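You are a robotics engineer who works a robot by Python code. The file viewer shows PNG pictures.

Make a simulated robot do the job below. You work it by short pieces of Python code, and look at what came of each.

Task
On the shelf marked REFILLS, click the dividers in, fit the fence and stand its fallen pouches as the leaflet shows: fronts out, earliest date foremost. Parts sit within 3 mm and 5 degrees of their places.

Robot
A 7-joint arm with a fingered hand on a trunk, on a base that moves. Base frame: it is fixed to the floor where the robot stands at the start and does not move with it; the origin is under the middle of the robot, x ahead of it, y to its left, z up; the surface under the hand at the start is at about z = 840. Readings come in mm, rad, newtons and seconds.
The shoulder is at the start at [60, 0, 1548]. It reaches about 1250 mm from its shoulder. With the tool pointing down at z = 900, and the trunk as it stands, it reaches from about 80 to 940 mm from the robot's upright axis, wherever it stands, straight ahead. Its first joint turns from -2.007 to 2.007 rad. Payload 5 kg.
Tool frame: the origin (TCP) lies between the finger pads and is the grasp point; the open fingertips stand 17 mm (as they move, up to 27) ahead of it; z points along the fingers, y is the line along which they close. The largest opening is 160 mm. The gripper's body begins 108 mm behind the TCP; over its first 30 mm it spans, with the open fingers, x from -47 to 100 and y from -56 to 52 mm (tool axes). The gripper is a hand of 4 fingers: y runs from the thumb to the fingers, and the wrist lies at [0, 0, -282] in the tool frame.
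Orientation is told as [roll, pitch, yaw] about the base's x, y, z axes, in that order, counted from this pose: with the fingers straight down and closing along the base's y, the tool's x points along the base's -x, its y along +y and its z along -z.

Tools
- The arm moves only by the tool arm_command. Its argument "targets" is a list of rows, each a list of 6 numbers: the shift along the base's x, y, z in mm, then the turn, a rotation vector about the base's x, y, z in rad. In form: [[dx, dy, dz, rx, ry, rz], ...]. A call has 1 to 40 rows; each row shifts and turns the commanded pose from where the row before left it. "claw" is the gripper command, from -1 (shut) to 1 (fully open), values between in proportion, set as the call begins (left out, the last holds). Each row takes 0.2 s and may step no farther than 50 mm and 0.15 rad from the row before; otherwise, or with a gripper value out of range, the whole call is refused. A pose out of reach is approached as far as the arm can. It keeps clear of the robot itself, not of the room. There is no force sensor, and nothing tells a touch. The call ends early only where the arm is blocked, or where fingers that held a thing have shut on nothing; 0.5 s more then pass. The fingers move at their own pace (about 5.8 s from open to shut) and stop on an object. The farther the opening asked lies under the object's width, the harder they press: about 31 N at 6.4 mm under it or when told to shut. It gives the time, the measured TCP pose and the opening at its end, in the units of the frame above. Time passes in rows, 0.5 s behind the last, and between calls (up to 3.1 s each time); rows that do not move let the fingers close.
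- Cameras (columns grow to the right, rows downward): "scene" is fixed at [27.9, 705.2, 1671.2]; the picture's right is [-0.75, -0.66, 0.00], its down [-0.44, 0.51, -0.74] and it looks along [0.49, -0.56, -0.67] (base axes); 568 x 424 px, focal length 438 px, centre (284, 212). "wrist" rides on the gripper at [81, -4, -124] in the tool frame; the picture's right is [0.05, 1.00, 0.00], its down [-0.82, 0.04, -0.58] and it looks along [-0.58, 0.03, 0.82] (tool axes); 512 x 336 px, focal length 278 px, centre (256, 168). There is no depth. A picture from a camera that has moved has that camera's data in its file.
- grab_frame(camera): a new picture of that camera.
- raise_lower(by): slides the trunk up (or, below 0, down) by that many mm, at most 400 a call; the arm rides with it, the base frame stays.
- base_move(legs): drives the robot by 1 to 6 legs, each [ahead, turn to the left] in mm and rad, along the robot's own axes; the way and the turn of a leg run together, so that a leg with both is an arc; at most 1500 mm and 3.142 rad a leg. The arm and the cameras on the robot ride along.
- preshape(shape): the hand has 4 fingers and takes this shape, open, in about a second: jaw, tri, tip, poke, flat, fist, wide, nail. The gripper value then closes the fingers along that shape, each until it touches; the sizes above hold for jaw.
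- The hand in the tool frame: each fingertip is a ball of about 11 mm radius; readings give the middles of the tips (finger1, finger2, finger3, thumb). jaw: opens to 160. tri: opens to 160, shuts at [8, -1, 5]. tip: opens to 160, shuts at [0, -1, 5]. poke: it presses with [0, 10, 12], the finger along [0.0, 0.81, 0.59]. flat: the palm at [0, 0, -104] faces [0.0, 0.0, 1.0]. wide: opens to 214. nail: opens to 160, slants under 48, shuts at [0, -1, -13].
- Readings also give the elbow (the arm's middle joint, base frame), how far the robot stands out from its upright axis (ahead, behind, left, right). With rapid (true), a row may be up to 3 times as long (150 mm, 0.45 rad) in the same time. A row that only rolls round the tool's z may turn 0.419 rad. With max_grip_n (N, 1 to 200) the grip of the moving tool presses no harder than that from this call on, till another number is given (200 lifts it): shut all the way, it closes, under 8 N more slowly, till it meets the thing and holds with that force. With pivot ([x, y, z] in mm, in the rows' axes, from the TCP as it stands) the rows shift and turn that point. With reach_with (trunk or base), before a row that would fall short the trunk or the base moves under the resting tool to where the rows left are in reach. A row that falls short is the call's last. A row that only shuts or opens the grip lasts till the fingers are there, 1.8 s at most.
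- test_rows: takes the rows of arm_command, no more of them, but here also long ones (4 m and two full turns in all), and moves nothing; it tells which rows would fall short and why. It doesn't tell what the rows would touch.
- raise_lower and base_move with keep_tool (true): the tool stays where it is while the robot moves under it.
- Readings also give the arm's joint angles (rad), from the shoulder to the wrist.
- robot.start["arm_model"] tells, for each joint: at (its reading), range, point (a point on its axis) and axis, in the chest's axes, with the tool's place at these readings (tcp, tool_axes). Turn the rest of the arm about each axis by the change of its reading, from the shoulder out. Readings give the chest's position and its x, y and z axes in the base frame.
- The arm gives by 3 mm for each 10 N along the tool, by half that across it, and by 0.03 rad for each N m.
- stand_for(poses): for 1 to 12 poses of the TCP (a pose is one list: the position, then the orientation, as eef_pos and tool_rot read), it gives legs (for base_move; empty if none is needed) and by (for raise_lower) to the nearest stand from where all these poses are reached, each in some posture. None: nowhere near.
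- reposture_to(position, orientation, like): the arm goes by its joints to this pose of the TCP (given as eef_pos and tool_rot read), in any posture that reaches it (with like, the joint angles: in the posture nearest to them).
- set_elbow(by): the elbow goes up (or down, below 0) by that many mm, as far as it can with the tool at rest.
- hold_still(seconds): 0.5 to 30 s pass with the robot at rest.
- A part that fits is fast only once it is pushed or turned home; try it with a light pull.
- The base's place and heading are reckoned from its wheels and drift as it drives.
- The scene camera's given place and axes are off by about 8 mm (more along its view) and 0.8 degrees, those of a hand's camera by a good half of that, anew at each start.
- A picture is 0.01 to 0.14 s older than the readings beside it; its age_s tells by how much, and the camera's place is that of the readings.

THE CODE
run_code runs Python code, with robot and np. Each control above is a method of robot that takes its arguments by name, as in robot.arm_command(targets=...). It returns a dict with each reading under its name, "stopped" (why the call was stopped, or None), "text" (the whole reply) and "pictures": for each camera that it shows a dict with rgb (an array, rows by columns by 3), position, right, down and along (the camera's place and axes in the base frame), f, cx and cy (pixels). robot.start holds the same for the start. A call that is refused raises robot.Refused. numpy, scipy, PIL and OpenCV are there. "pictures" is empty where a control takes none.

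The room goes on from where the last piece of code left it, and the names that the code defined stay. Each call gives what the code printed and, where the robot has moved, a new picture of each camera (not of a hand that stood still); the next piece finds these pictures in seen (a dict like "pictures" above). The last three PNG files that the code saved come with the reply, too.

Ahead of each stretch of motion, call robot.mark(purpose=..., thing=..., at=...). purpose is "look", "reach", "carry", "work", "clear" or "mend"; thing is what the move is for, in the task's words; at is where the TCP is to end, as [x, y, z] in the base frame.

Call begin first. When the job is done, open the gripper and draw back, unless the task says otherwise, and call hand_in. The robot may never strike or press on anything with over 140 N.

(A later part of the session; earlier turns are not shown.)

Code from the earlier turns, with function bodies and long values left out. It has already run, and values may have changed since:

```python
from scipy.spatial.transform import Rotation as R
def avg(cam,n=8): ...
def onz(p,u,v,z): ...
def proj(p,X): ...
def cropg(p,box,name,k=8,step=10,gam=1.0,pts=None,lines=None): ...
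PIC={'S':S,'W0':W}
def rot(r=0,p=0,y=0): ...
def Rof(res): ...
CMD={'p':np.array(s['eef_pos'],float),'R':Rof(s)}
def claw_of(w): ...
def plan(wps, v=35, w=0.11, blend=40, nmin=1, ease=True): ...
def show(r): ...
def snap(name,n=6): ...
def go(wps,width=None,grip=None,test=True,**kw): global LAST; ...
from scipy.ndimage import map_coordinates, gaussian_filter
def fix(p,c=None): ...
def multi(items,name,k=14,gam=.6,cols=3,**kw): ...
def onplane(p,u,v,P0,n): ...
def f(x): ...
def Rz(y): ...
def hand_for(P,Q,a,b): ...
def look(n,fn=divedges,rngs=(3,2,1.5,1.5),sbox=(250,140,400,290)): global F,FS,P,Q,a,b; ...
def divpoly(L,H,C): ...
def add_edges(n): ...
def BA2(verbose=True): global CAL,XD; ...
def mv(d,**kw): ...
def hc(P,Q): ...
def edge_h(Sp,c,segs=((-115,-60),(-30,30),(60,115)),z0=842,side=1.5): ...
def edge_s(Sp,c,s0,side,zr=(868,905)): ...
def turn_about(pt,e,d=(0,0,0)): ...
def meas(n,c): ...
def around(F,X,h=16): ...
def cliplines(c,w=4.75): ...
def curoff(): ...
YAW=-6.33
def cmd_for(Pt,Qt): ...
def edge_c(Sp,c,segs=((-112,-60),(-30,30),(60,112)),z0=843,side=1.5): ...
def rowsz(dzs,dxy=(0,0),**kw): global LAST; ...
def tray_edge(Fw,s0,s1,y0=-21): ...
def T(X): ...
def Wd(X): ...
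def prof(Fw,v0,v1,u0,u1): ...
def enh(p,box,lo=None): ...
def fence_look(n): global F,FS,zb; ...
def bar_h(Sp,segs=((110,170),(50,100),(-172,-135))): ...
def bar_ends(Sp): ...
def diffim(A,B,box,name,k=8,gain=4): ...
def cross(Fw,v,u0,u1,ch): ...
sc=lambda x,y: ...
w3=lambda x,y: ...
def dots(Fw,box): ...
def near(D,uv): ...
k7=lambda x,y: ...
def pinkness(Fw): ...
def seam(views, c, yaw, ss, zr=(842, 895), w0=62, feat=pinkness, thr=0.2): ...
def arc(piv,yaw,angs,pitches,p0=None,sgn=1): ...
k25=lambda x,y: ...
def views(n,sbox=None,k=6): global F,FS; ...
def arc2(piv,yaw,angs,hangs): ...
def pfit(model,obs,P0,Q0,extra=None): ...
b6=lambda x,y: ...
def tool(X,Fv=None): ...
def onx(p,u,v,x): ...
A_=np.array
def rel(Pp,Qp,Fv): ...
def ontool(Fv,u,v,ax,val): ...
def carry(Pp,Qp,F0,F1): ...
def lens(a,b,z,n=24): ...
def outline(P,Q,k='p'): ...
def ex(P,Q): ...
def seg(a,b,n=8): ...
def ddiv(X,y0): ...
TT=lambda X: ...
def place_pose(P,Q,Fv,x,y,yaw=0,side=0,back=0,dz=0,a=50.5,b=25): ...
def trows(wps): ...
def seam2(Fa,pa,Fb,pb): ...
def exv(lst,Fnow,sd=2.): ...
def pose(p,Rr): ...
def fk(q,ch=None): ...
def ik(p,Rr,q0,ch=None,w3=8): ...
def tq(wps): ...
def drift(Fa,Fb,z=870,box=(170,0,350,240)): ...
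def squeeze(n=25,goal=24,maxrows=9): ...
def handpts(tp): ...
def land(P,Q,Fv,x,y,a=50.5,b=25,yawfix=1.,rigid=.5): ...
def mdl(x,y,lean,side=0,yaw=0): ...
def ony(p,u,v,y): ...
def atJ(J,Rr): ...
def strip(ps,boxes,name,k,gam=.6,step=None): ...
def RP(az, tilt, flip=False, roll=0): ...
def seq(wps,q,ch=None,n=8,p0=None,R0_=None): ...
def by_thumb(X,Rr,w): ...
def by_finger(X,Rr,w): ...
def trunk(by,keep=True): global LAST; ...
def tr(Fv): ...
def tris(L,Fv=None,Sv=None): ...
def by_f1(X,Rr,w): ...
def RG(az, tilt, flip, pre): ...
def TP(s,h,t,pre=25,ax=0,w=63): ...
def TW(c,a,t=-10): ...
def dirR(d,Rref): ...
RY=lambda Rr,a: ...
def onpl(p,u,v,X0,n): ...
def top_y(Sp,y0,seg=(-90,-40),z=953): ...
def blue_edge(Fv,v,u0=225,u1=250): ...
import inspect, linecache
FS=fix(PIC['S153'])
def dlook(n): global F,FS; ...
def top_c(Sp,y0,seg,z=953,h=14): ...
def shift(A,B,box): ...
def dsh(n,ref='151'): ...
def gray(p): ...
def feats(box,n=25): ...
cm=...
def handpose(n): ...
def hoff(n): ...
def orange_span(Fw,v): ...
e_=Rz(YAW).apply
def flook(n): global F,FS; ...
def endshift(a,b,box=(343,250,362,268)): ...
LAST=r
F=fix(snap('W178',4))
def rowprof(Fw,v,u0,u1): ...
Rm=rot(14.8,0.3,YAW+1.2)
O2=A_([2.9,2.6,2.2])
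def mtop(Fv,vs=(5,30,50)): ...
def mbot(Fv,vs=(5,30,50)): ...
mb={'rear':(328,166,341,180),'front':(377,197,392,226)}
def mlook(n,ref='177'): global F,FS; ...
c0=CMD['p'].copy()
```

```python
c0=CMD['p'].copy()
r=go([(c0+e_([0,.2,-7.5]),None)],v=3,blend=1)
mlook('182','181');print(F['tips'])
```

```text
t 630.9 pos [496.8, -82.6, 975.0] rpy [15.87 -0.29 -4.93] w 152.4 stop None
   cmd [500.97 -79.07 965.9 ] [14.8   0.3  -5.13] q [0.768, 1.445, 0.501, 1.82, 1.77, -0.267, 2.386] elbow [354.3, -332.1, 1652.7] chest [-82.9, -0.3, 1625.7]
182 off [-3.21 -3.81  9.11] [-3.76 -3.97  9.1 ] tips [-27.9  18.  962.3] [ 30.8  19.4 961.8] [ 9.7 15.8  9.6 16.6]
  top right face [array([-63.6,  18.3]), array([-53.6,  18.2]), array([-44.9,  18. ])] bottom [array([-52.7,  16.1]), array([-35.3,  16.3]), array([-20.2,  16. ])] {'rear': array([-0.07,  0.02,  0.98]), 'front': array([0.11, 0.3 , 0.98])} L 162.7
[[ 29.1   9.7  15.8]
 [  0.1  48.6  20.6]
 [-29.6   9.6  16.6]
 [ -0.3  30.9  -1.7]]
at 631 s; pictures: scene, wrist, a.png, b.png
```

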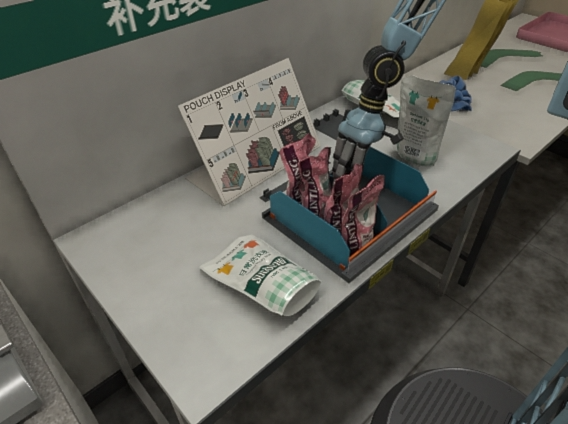

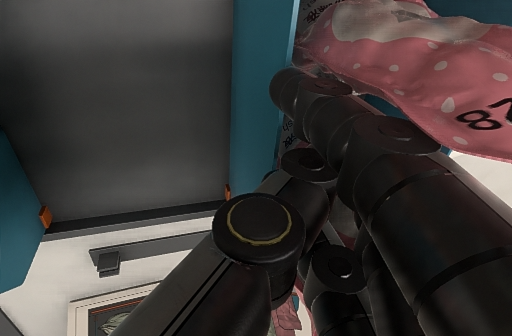

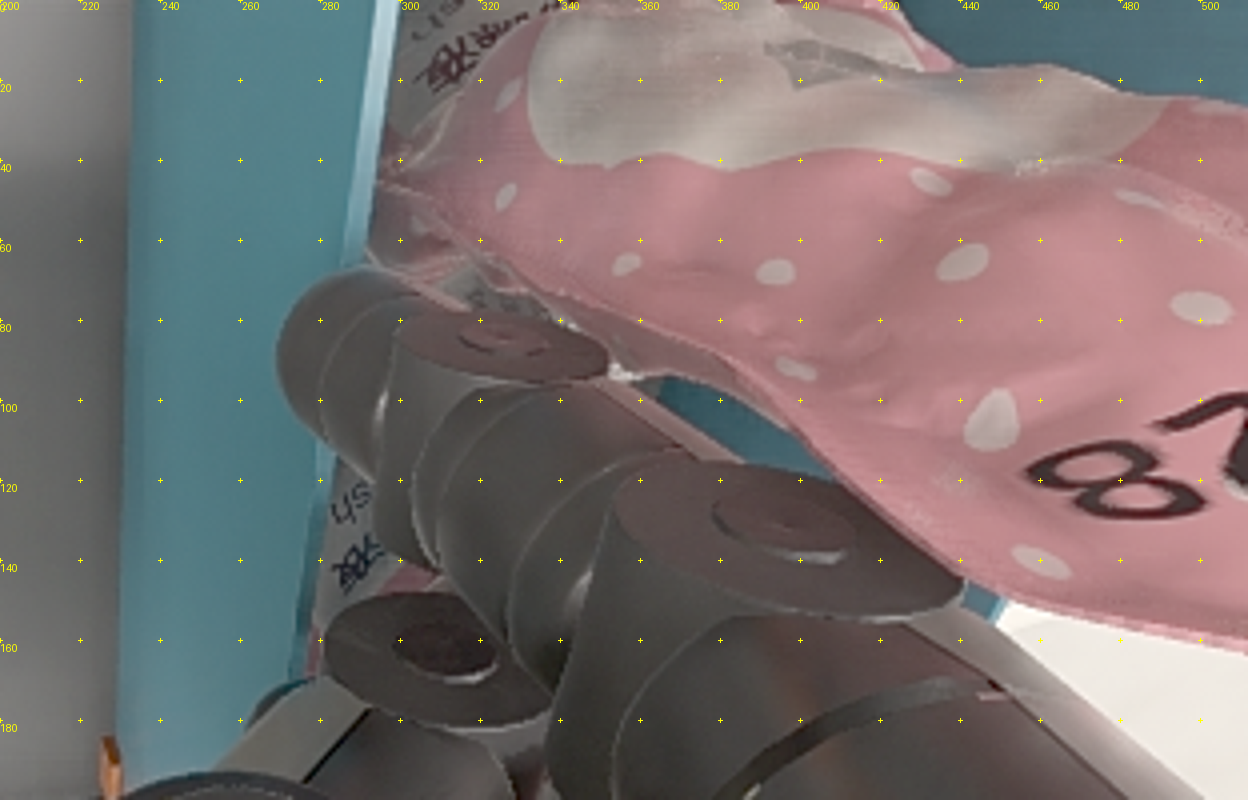

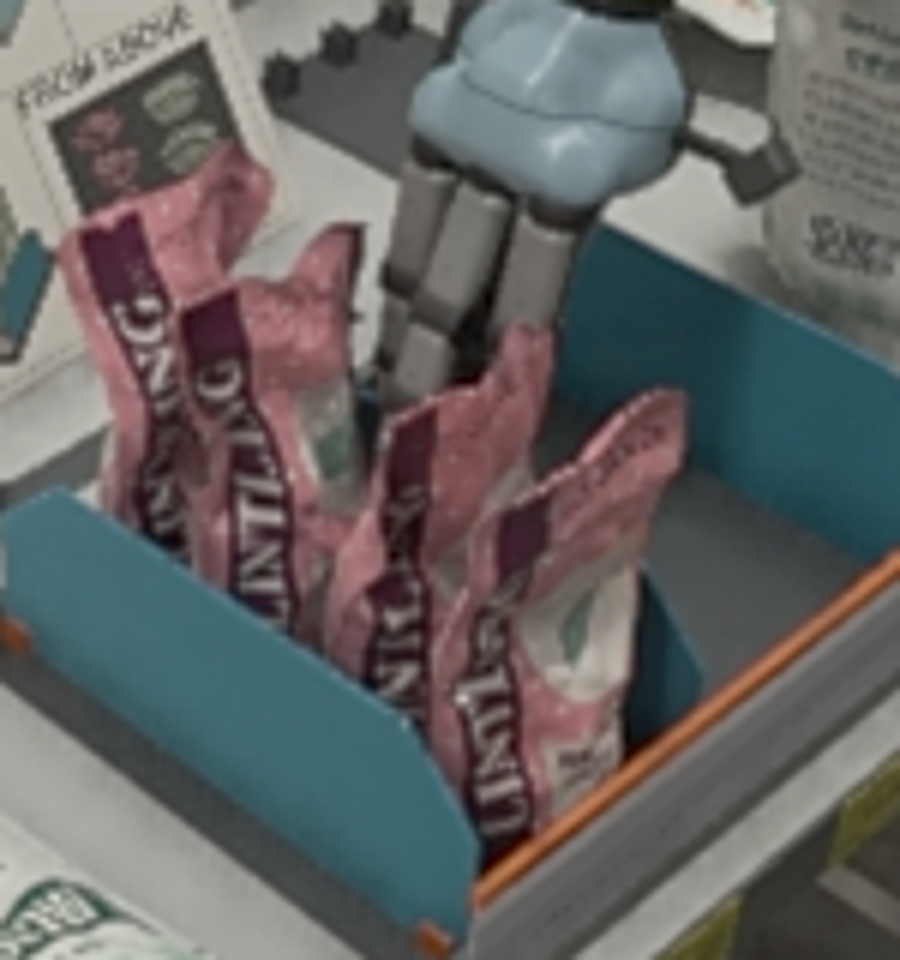

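```python
robot.mark(purpose='clear',thing='middle divider',at=[497,-83,990])
r=rowsz([3.5,4.5,4,4,3])
mlook('183','182');print(F['tips'])
for a,b in (('181','182'),('182','183'),('181','183')):
    print(a,b,{k:shift(PIC['W'+a],PIC['W'+b],v) for k,v in {'top':(285,0,303,50),'bot':(222,0,245,60),'pink':(300,2,325,28),'clipR':(36,200,62,236)}.items()},shift(PIC['S'+a],PIC['S'+b],(378,204,392,230)))
multi([(fix(PIC['S'+n]),(370,195,395,235)) for n in ('110','177','180','181','182','183')],'c.png',k=10,cols=6)
```

```text
t 632.4 pos [497.5, -83.0, 981.0] rpy [15.13 -0.11 -4.98] w 152.4 stop None
   cmd [500.97 -79.07 984.9 ] [14.8   0.3  -5.13] q [0.747, 1.421, 0.487, 1.838, 1.759, -0.26, 2.423] elbow [360.8, -323.7, 1665.3] chest [-80.9, 0.0, 1627.2]
183 off [-2.02 -1.65 -3.2 ] [-3.02 -4.29 -3.9 ] tips [-27.3  21.4 968.2] [ 32.8  22.7 967.7] [10.9 16.9 10.6 17.5]
  top right face [array([-61.7,  17.2]), array([-51.3,  17.1]), array([-42.3,  17.2])] bottom [array([-51.4,  17.4]), array([-33.5,  17.5]), array([-18. ,  17.4])] {'rear': array([-0.58, -0.24,  0.92]), 'front': array([-0.53, -1.31,  0.96])} L 162.7
[[ 29.6  10.9  16.9]
 [  0.7  42.7  18.1]
 [-30.5  10.6  17.5]
 [ -0.4  28.3  -2. ]]
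181 182 {'top': array([-1.13, -0.25,  0.99]), 'bot': array([-2.67,  1.2 ,  0.8 ]), 'pink': array([-1.64, -0.62,  0.98]), 'clipR': array([-3.76,  1.84,  0.98])} [0.   0.03 1.  ]
182 183 {'top': None, 'bot': array([-1.62,  1.78,  0.98]), 'pink': array([-4.89, -2.2 ,  0.94]), 'clipR': array([ 3.6 , -6.84,  0.98])} [ 0.09 -0.15  0.99]
181 183 {'top': None, 'bot': array([-3.77,  2.7 ,  0.91]), 'pink': None, 'clipR': array([-0.25, -4.88,  0.98])} [ 0.06 -0.13  0.99]
at 632 s; pictures: scene, wrist, a.png, b.png, c.png
```

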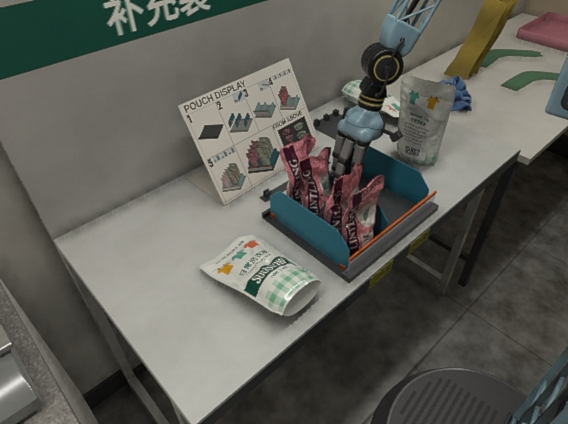

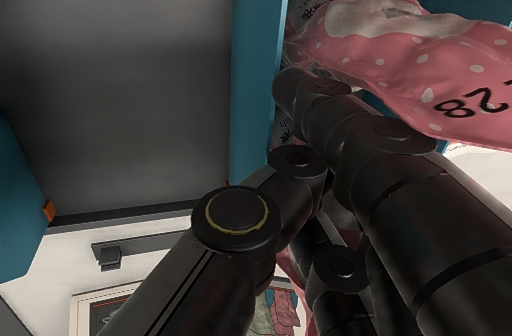

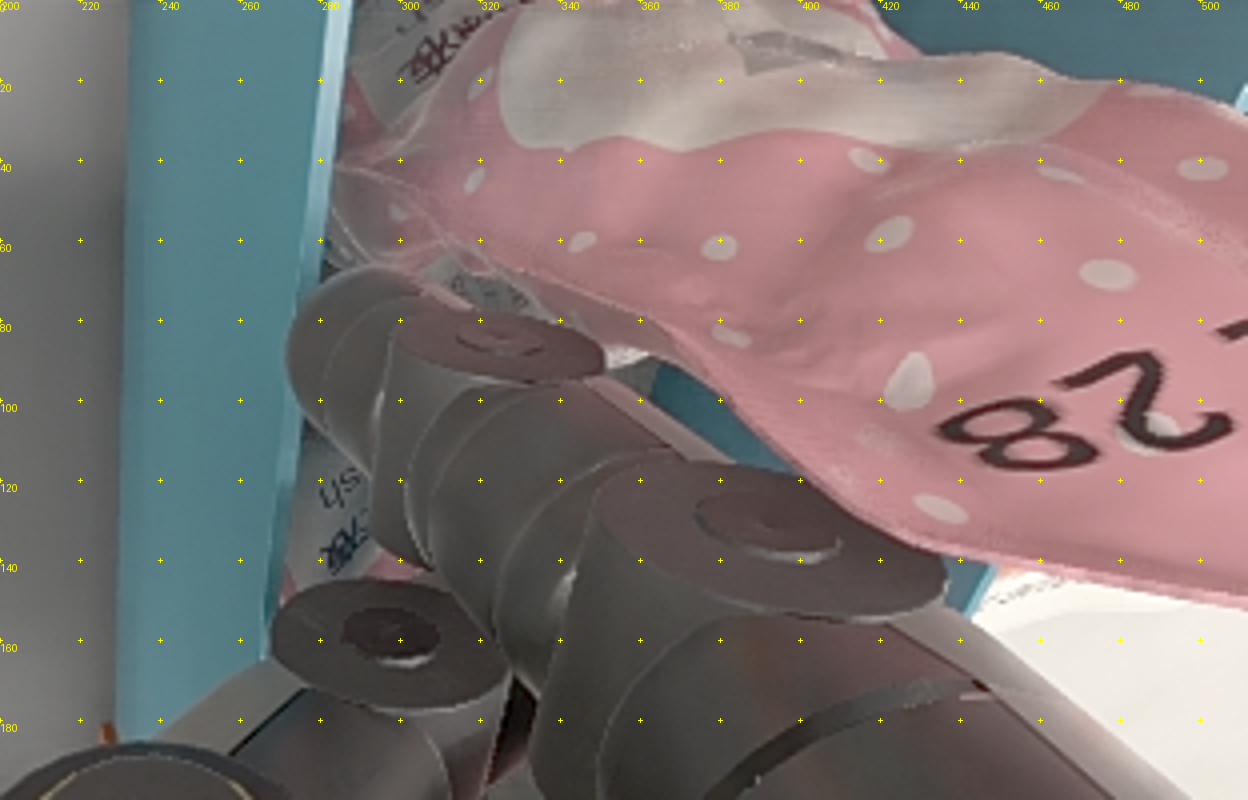

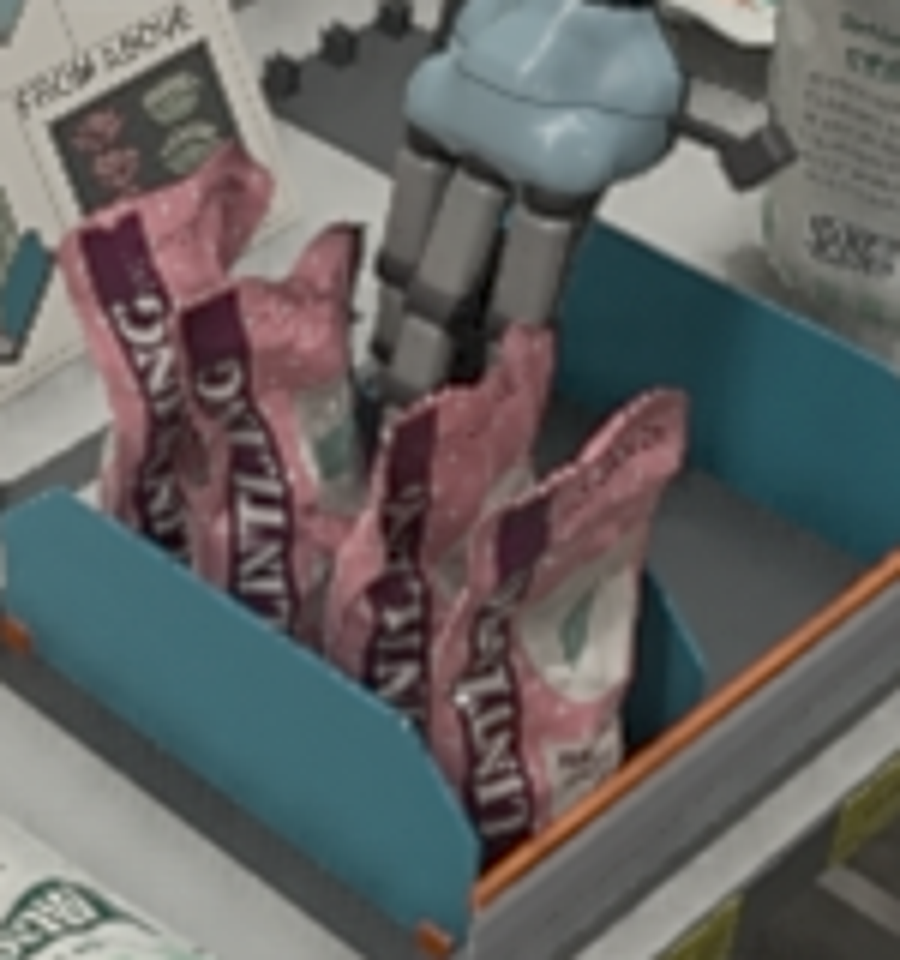

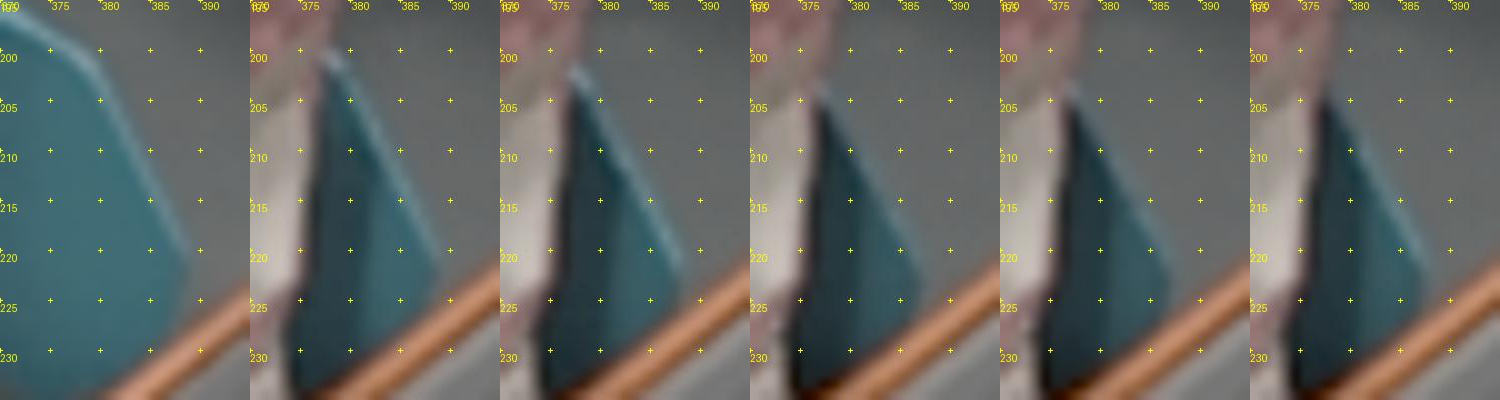

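```python
robot.mark(purpose='mend',thing='middle divider',at=[497,-87,975])
c0=CMD['p'].copy()
r=go([(c0+e_([0,-3,-3]),None),(c0+e_([0,-3,-7.5]),None),(c0+e_([0,-3.8,-7.7]),None)],v=3,blend=.5)
mb['front']=(378,204,392,230);mb.pop('rear')
mlook('184','183')
def cham(S_):
    # y of the middle divider from its front chamfer edge in the scene picture
    Fs=fix(S_);im=Fs['rgb'].astype(float);g=(im[...,2]+im[...,1])/2-im[...,0]
    ys=np.arange(0,36,.1);pts=[(-103-t*34,950-t*34) for t in np.linspace(.25,1,20)]
    X=np.array([[Wd([x,y,z]) for x,z in pts] for y in ys]);uv=proj(Fs,X);f=map_coordinates(im[...,0],[uv[...,1]-.5,uv[...,0]-.5],order=3).mean(1)
    h=(f[:30].mean()+f[-30:].mean())/2;return round(float(ys[np.abs(f-h).argmin()]),1)
print([(n,cham(PIC['S'+n])) for n in ('23','24','31','43','60','75','90','110','177','180','181','182','183','184')])
```

```text
t 633.9 pos [497.2, -85.3, 975.7] rpy [15.3  -0.11 -5.16] w 152.4 stop None
   cmd [500.55 -82.85 977.2 ] [14.8   0.3  -5.13] q [0.759, 1.433, 0.489, 1.827, 1.763, -0.262, 2.403] elbow [355.8, -328.5, 1660.9] chest [-81.2, 0.2, 1627.3]
184 off [-4.13 -3.41 -1.05] [-3.06 -2.81 -1.5 ] tips [-30.5  17.3 962.8] [ 30.3  17.8 963.6] [12.3 17.1 11.6 16.3]
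  top right face [array([-64.5,  15.8]), array([-54.4,  15.8]), array([-45.6,  15.8])] bottom [array([-54. ,  16.1]), array([-36.4,  16. ]), array([-21.2,  16. ])] {'front': array([-0.08,  0.07,  1.  ])} L 162.7
[('23', 21.0), ('24', 20.8), ('31', 21.5), ('43', 21.3), ('60', 21.3), ('75', 21.3), ('90', 16.7), ('110', 15.8), ('177', 16.1), ('180', 19.9), ('181', 22.5), ('182', 22.5), ('183', 21.3), ('184', 21.5)]
at 634 s; pictures: scene, wrist, a.png, b.png
```

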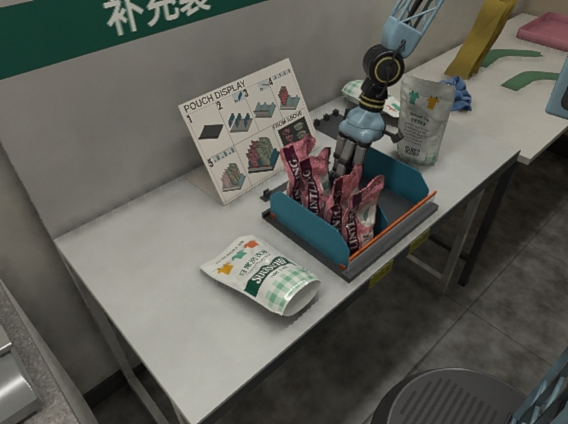

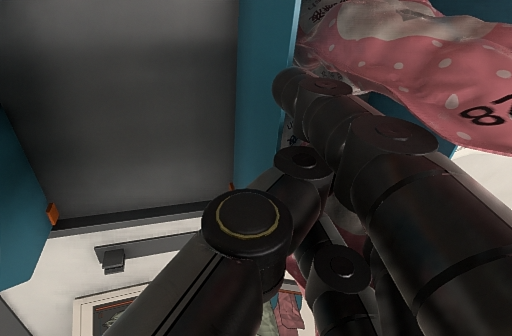

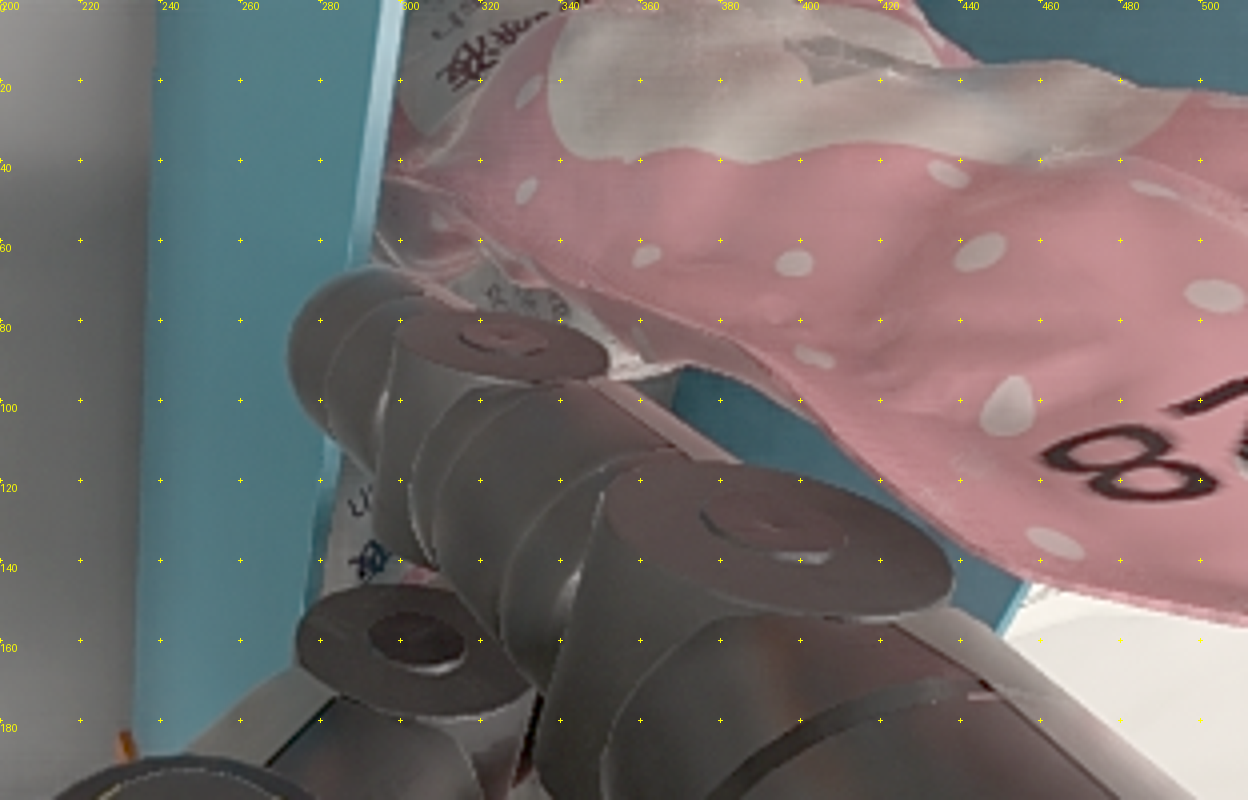

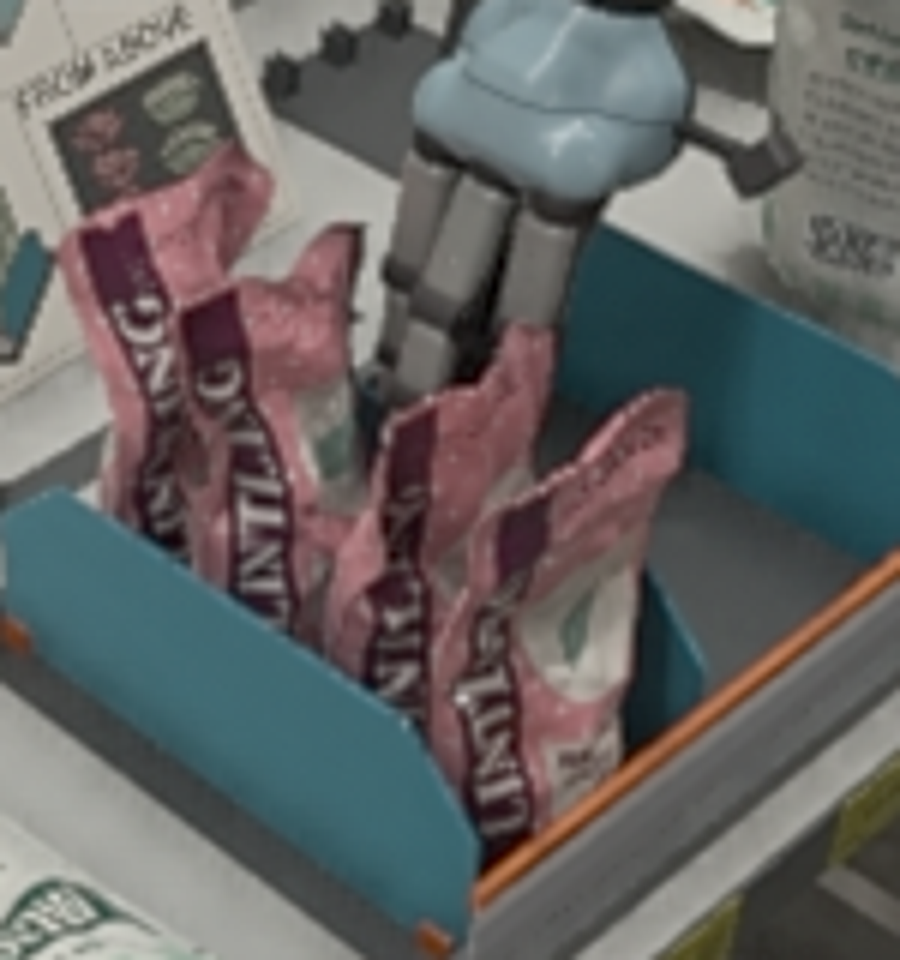

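```python
d=e_([0,-1.0,0])[:2]
r=rowsz([0],tuple(float(x) for x in d))
mlook('185','184');print(cham(PIC['S185']))
for a,b in (('183','184'),('184','185')):
    print(a,b,{k:shift(PIC['W'+a],PIC['W'+b],v) for k,v in {'f1':(268,66,300,110),'clipR':(36,200,62,236),'pink':(305,2,335,28)}.items()})
```

```text
t 634.6 pos [496.5, -86.4, 976.8] rpy [15.41 -0.11 -5.16] w 152.4 stop None
   cmd [500.44 -83.84 977.2 ] [14.8   0.3  -5.13] q [0.761, 1.433, 0.49, 1.827, 1.763, -0.262, 2.4] elbow [354.9, -329.6, 1657.7] chest [-81.1, 0.4, 1627.2]
185 off [-4.84 -3.07 -1.19] [-3.64 -2.98 -0.4 ] tips [-31.2  16.7 962.6] [ 29.6  17.1 963.6] [12.3 17.1 11.6 16.3]
  top right face [array([-65.2,  15.6]), array([-55.1,  15.7]), array([-46.3,  15.6])] bottom [array([-54.4,  15.7]), array([-36.9,  16.3]), array([-21.6,  16. ])] {'front': array([ 0.03, -0.  ,  1.  ])} L 162.8
21.5
183 184 {'f1': array([0.48, 0.1 , 0.86]), 'clipR': array([3.57, 3.42, 0.92]), 'pink': array([10.15,  1.66,  0.92])}
184 185 {'f1': array([0.51, 0.2 , 0.99]), 'clipR': array([ 0.54, -0.3 ,  0.95]), 'pink': array([ 0.56, -0.24,  0.96])}
at 635 s; pictures: scene, wrist, a.png, b.png
```

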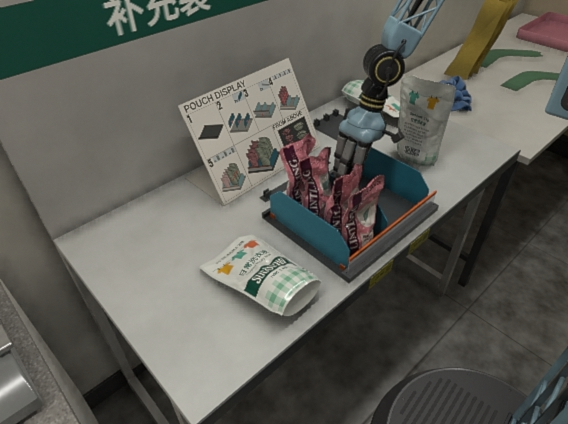

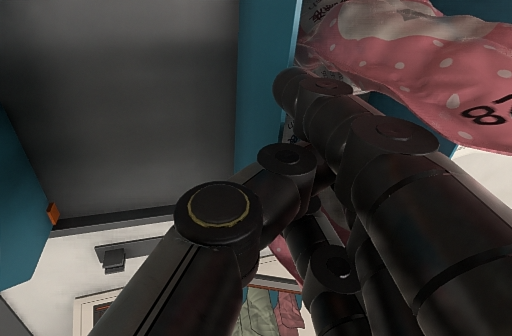

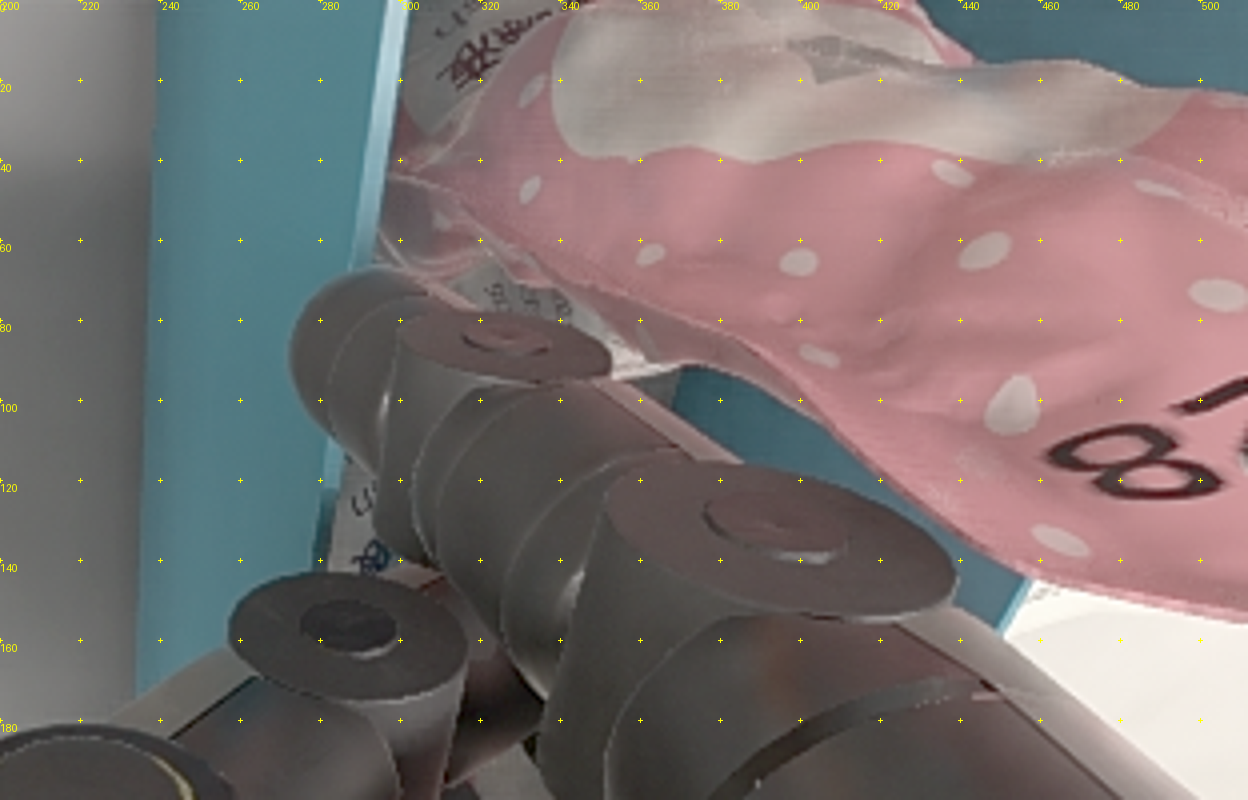

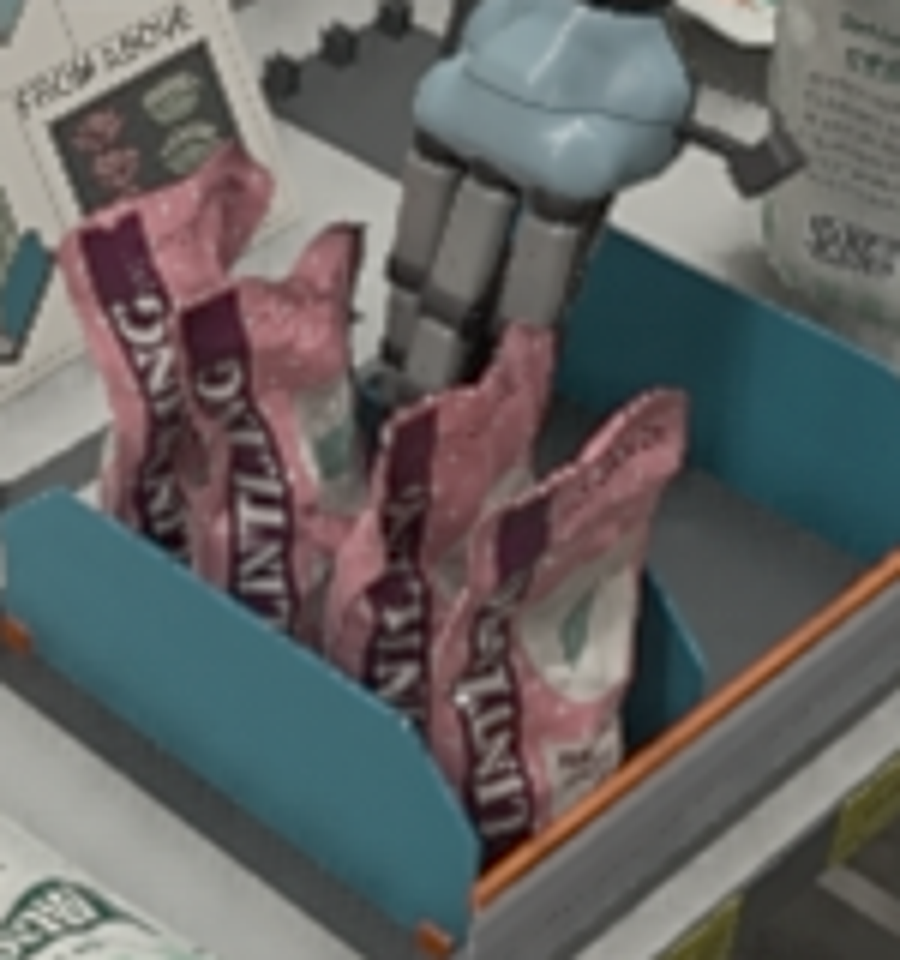

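```python
Rw=RP(YAW+95,10,True)
robot.mark(purpose='reach',thing='white pouch 05 JAN 29',at=[float(round(x)) for x in Wd([28,-357,1016])])
c0=CMD['p'].copy()
wps=[(c0+e_([0,1.5,7]),None),(c0+e_([0,-12,40]),None),(Wd([5,-85,1085]),rot(10,0,YAW+12)),(Wd([12,-200,1150]),rot(0,0,YAW+95)),(Wd([29,-357,1150]),Rw)]
print(tq(wps))
q=seq([(a,b if b is not None else CMD['R']) for a,b in wps],A_(LAST['joint angles']))
rows,_,_=plan(wps,v=30,w=.14,blend=20);print(len(rows),A_(rows)[:5])
```

```text
ok
[501. -82. 984.] [ 0.74  1.42  0.49  1.83  1.8  -0.27  2.39] 0.0 elbow [ 360. -322. 1666.] wrist [ 496. -154. 1257.]
[ 499.  -96. 1017.] [ 0.77  1.35  0.5   1.87  1.9  -0.28  2.3 ] 0.0 elbow [ 350. -328. 1699.] wrist [ 494. -168. 1290.]
[ 491. -172. 1085.] [ 0.84  1.21  0.51  1.92  2.06 -0.38  1.93] 0.0 elbow [ 314. -343. 1770.] wrist [ 496. -221. 1362.]
[ 485. -287. 1150.] [ 0.95  1.08  0.52  1.94  1.94 -0.49  0.5 ] 0.0 elbow [ 263. -358. 1831.] wrist [ 485. -287. 1432.]
[ 485. -445. 1150.] [ 1.17  1.19  0.56  1.59  2.47 -0.69 -1.86] 0.0 elbow [ 188. -429. 1777.] wrist [ 484. -494. 1427.]
29 [[ -0.02  -0.17  11.09   0.     0.     0.  ]
 [ -1.09  -9.91  22.3    0.     0.     0.  ]
 [ -1.97 -18.5   21.35  -0.02  -0.     0.04]
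 [ -2.28 -21.6   19.13  -0.02  -0.     0.05]
 [ -2.28 -21.6   19.13  -0.02  -0.     0.05]]
at 635 s; pictures: scene, wrist
```

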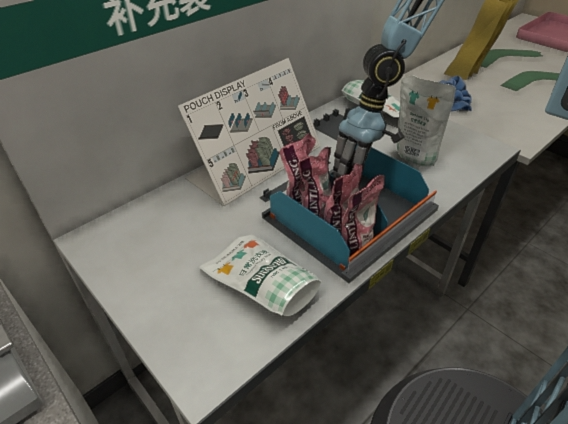

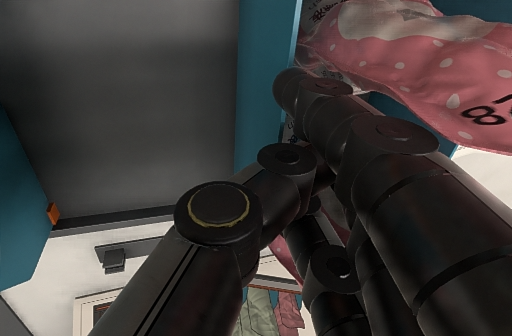

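```python
def gorows(rows,width=None,grip=None):
    global LAST
    t=robot.test_rows(targets=rows[:40])
    if not t['text'].startswith('every'): print(t['text']);raise RuntimeError('short')
    a={}
    if width is not None: a['claw']=claw_of(width)
    if grip is not None: a['max_grip_n']=grip
    p,q=CMD['p'].copy(),CMD['R']
    for i in range(0,len(rows),40):
        r=robot.arm_command(targets=rows[i:i+40],**a);LAST=r
        if r['stopped']:
            CMD['p']=np.array(r['eef_pos'],float);CMD['R']=Rof(r);show(r);print(r['text']);raise RuntimeError('stopped')
    for w in rows: p=p+A_(w[:3]);q=R.from_rotvec(w[3:])*q
    CMD['p']=p;CMD['R']=q;show(r);return r
def chain(*segs):
    # each seg: (wps, kwargs) -> joined rows
    p0,q0=CMD['p'].copy(),CMD['R'];rows=[]
    for w,k in segs:
        rr,p,q=plan(w,**k);rows+=rr;CMD['p']=p;CMD['R']=q
    CMD['p']=p0;CMD['R']=q0;return rows
rows=chain((wps[:1],dict(v=3.6,ease=False)),(wps[1:],dict(v=30,w=.14,blend=20)))
r=gorows(rows)
r=robot.preshape(shape='jaw');LAST=r;print(r['fingertips'])
views('186',sbox=(350,20,510,200),k=6);print(F['tcp']-CMD['p'],cham(PIC['S186']),top_y(PIC['S186'],-150,(70,98)),bar_h(PIC['S186']))
```

```text
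t 641.2 pos [483.1, -448.2, 1148.9] rpy [ -9.97  -0.29 178.71] w 0.0 stop None
   cmd [ 484.9  -445.34 1150.  ] [-10.     0.   178.67] q [1.422, 1.443, 1.0, 1.583, 1.92, -1.0, -1.576] elbow [88.5, -487.6, 1666.2] chest [-81.2, -0.1, 1627.6]
[[29.4, 87.8, 7.3], [0.1, 83.5, 11.1], [-29.4, 85.2, 9.5], [-0.1, -89.2, 6.3]]
tcp [ 484.96 -448.62 1146.71] [  29.42 -360.25 1146.71] sd 1.5476523305528571
[ 0.06 -3.28 -3.29] 21.2 -161.1 [909.22, 907.82, 905.76]
at 642 s; pictures: scene, wrist, b.png, a.png
```

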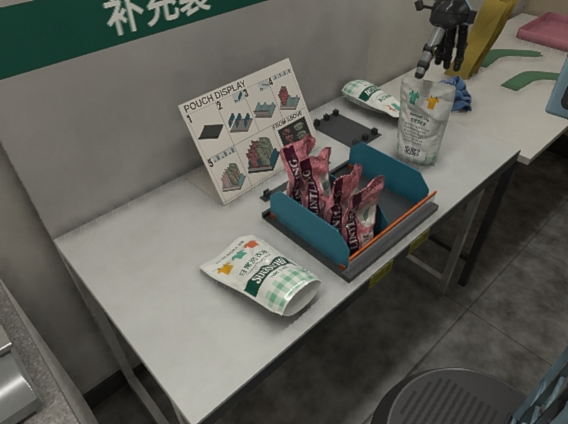

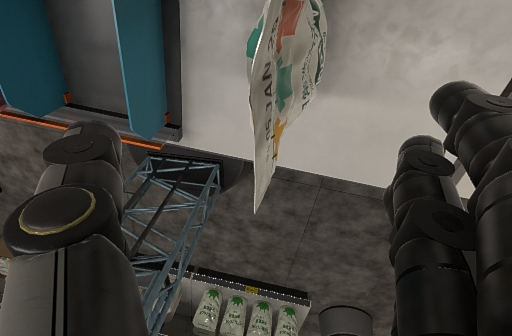

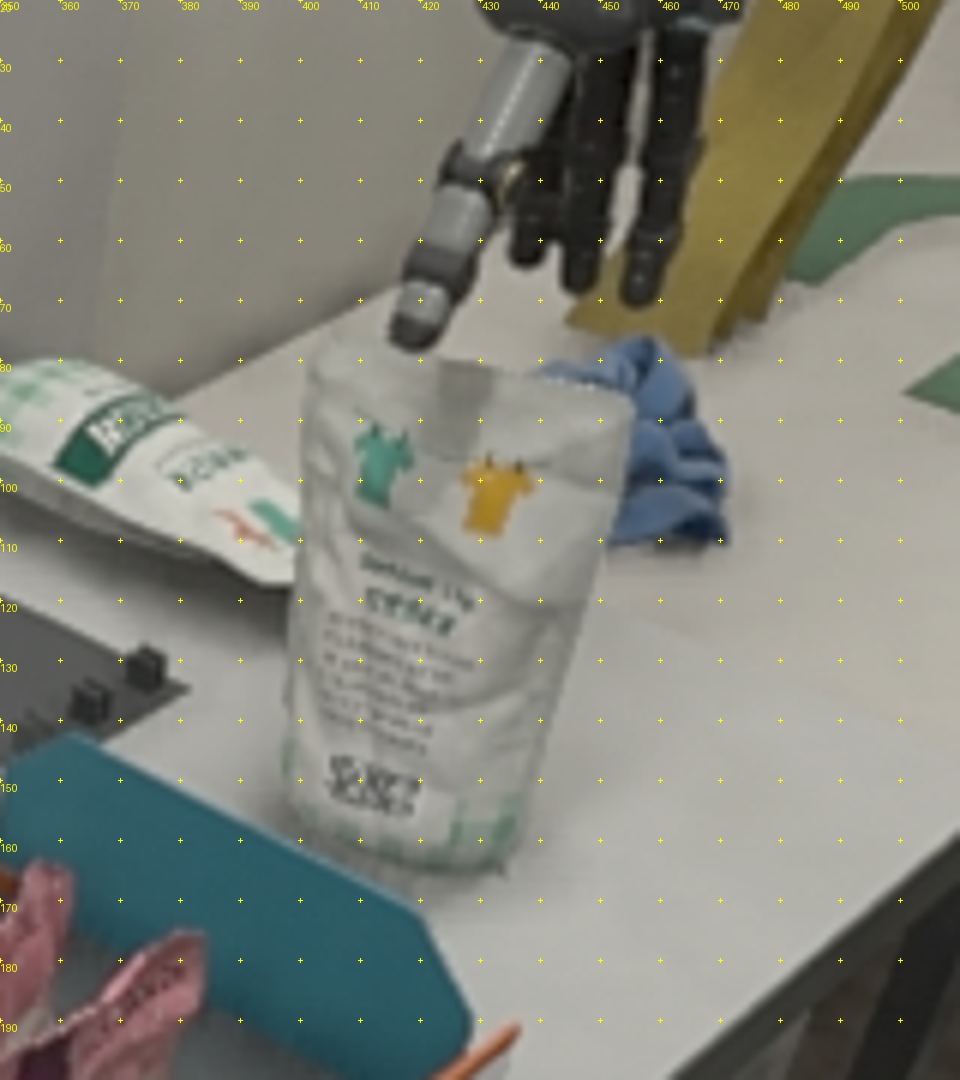

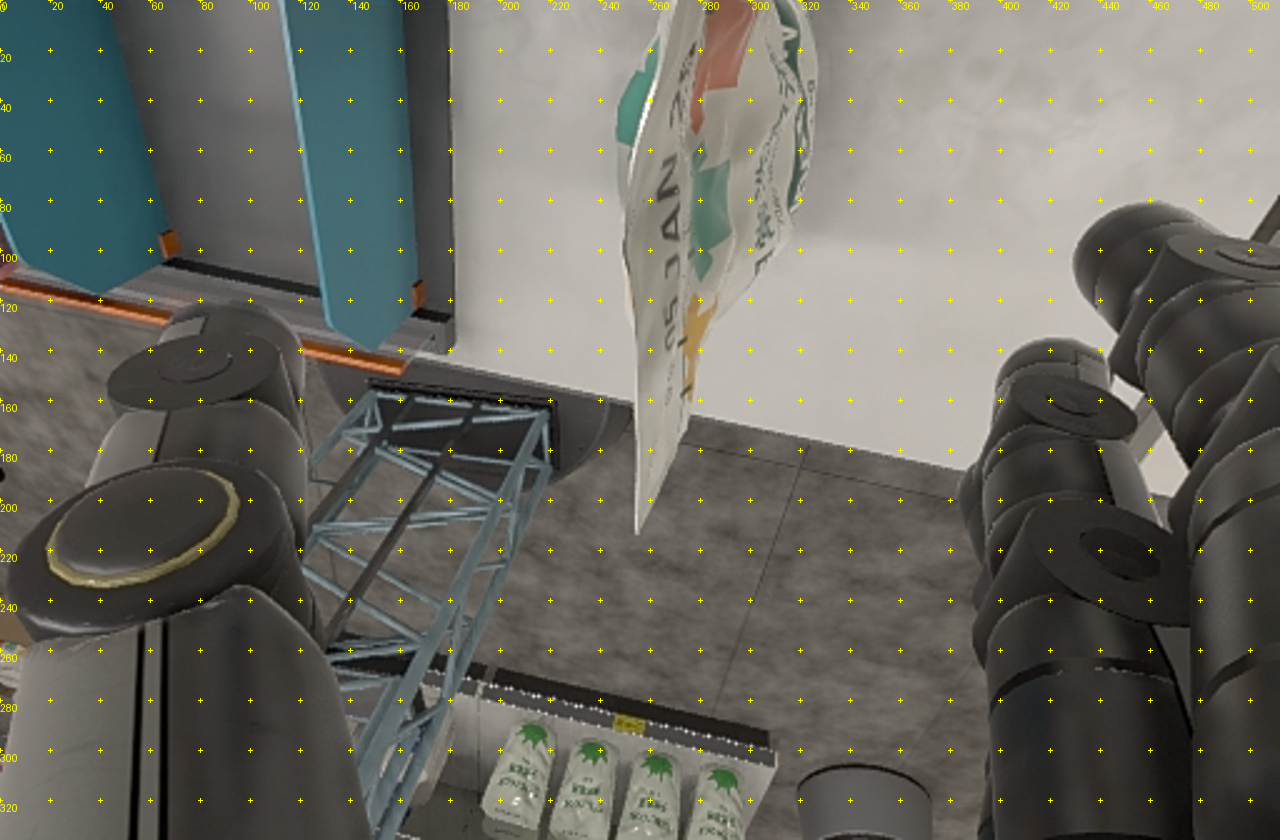

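```python
tris([('topF',(255,213.5),(455.7,85.3))])
print('top line',[T(onz(F,*uv,1100)).round(0) for uv in [(255,213),(254,150),(250,95),(259,45),(270,0)]])
print('belly front',[T(onz(F,*uv,890)).round(0) for uv in [(319,0),(327,50),(315,100),(290,124)]],'back',[T(onz(F,*uv,890)).round(0) for uv in [(247,70),(248,115),(253,130)]])
nn=Rz(YAW+5).apply([0,1,0])
print('scene on midplane',[T(onplane(FS,*uv,Wd([28,-357,0]),nn)).round(0) for uv in [(402,77),(455.7,85.3),(434,166),(397,152),(397,130),(443,138),(399,105),(449,112)]])
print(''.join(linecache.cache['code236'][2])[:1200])
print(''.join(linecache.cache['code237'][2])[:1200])
```

```text
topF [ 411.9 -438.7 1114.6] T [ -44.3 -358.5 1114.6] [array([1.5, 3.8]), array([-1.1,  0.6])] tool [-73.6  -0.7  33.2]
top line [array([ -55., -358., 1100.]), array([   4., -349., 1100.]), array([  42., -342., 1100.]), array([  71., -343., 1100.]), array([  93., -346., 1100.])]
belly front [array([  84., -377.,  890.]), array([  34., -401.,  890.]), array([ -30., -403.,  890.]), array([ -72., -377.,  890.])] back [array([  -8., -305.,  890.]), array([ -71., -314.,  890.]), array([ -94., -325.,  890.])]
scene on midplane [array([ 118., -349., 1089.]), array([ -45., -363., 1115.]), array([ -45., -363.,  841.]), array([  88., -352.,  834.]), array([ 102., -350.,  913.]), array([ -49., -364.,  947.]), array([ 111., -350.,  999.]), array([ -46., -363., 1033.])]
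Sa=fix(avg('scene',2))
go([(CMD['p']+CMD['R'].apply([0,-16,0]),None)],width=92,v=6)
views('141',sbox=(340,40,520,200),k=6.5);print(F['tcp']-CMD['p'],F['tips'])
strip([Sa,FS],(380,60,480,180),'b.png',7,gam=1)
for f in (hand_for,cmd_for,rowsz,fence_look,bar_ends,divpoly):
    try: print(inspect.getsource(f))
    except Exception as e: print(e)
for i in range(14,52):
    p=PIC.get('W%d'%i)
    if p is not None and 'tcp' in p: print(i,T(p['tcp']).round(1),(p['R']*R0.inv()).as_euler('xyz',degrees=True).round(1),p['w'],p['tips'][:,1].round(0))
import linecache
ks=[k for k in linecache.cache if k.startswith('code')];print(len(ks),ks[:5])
at 642 s; pictures: none, as the robot has not moved
```

```python
r=go([(Wd([27,-355,1014]),Rw)],width=62,v=13)
w=squeeze(200,goal=12,maxrows=3)
views('187',sbox=(350,20,510,200),k=6);print(F['tcp']-CMD['p'],F['tips'])
```

```text
t 644.9 pos [481.2, -447.0, 1011.3] rpy [ -9.85  -0.06 178.65] w 62.2 stop None
   cmd [ 483.13 -443.13 1014.  ] [-10.     0.   178.67] q [1.361, 1.623, 0.899, 1.435, 1.833, -0.895, -1.607] elbow [116.0, -478.3, 1576.0] chest [-80.9, -0.1, 1627.6]
649.7 13.1 [  2.2   1.9   1.1 -31.2]
650.1 12.9 [  2.6   3.1   1.1 -29.4]
650.4 12.8 [  2.6   3.1   1.8 -29.4]
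tcp [ 481.79 -446.66 1011.78] [  26.06 -358.66 1011.78] sd 2.9754385451377696
[-1.34 -3.53 -2.22] [[ 29.7   2.6   6.9]
 [  0.    3.1   6.2]
 [-30.1   1.8   5.9]
 [  0.4 -29.4   2.2]]
at 650 s; pictures: scene, wrist, b.png, a.png
```

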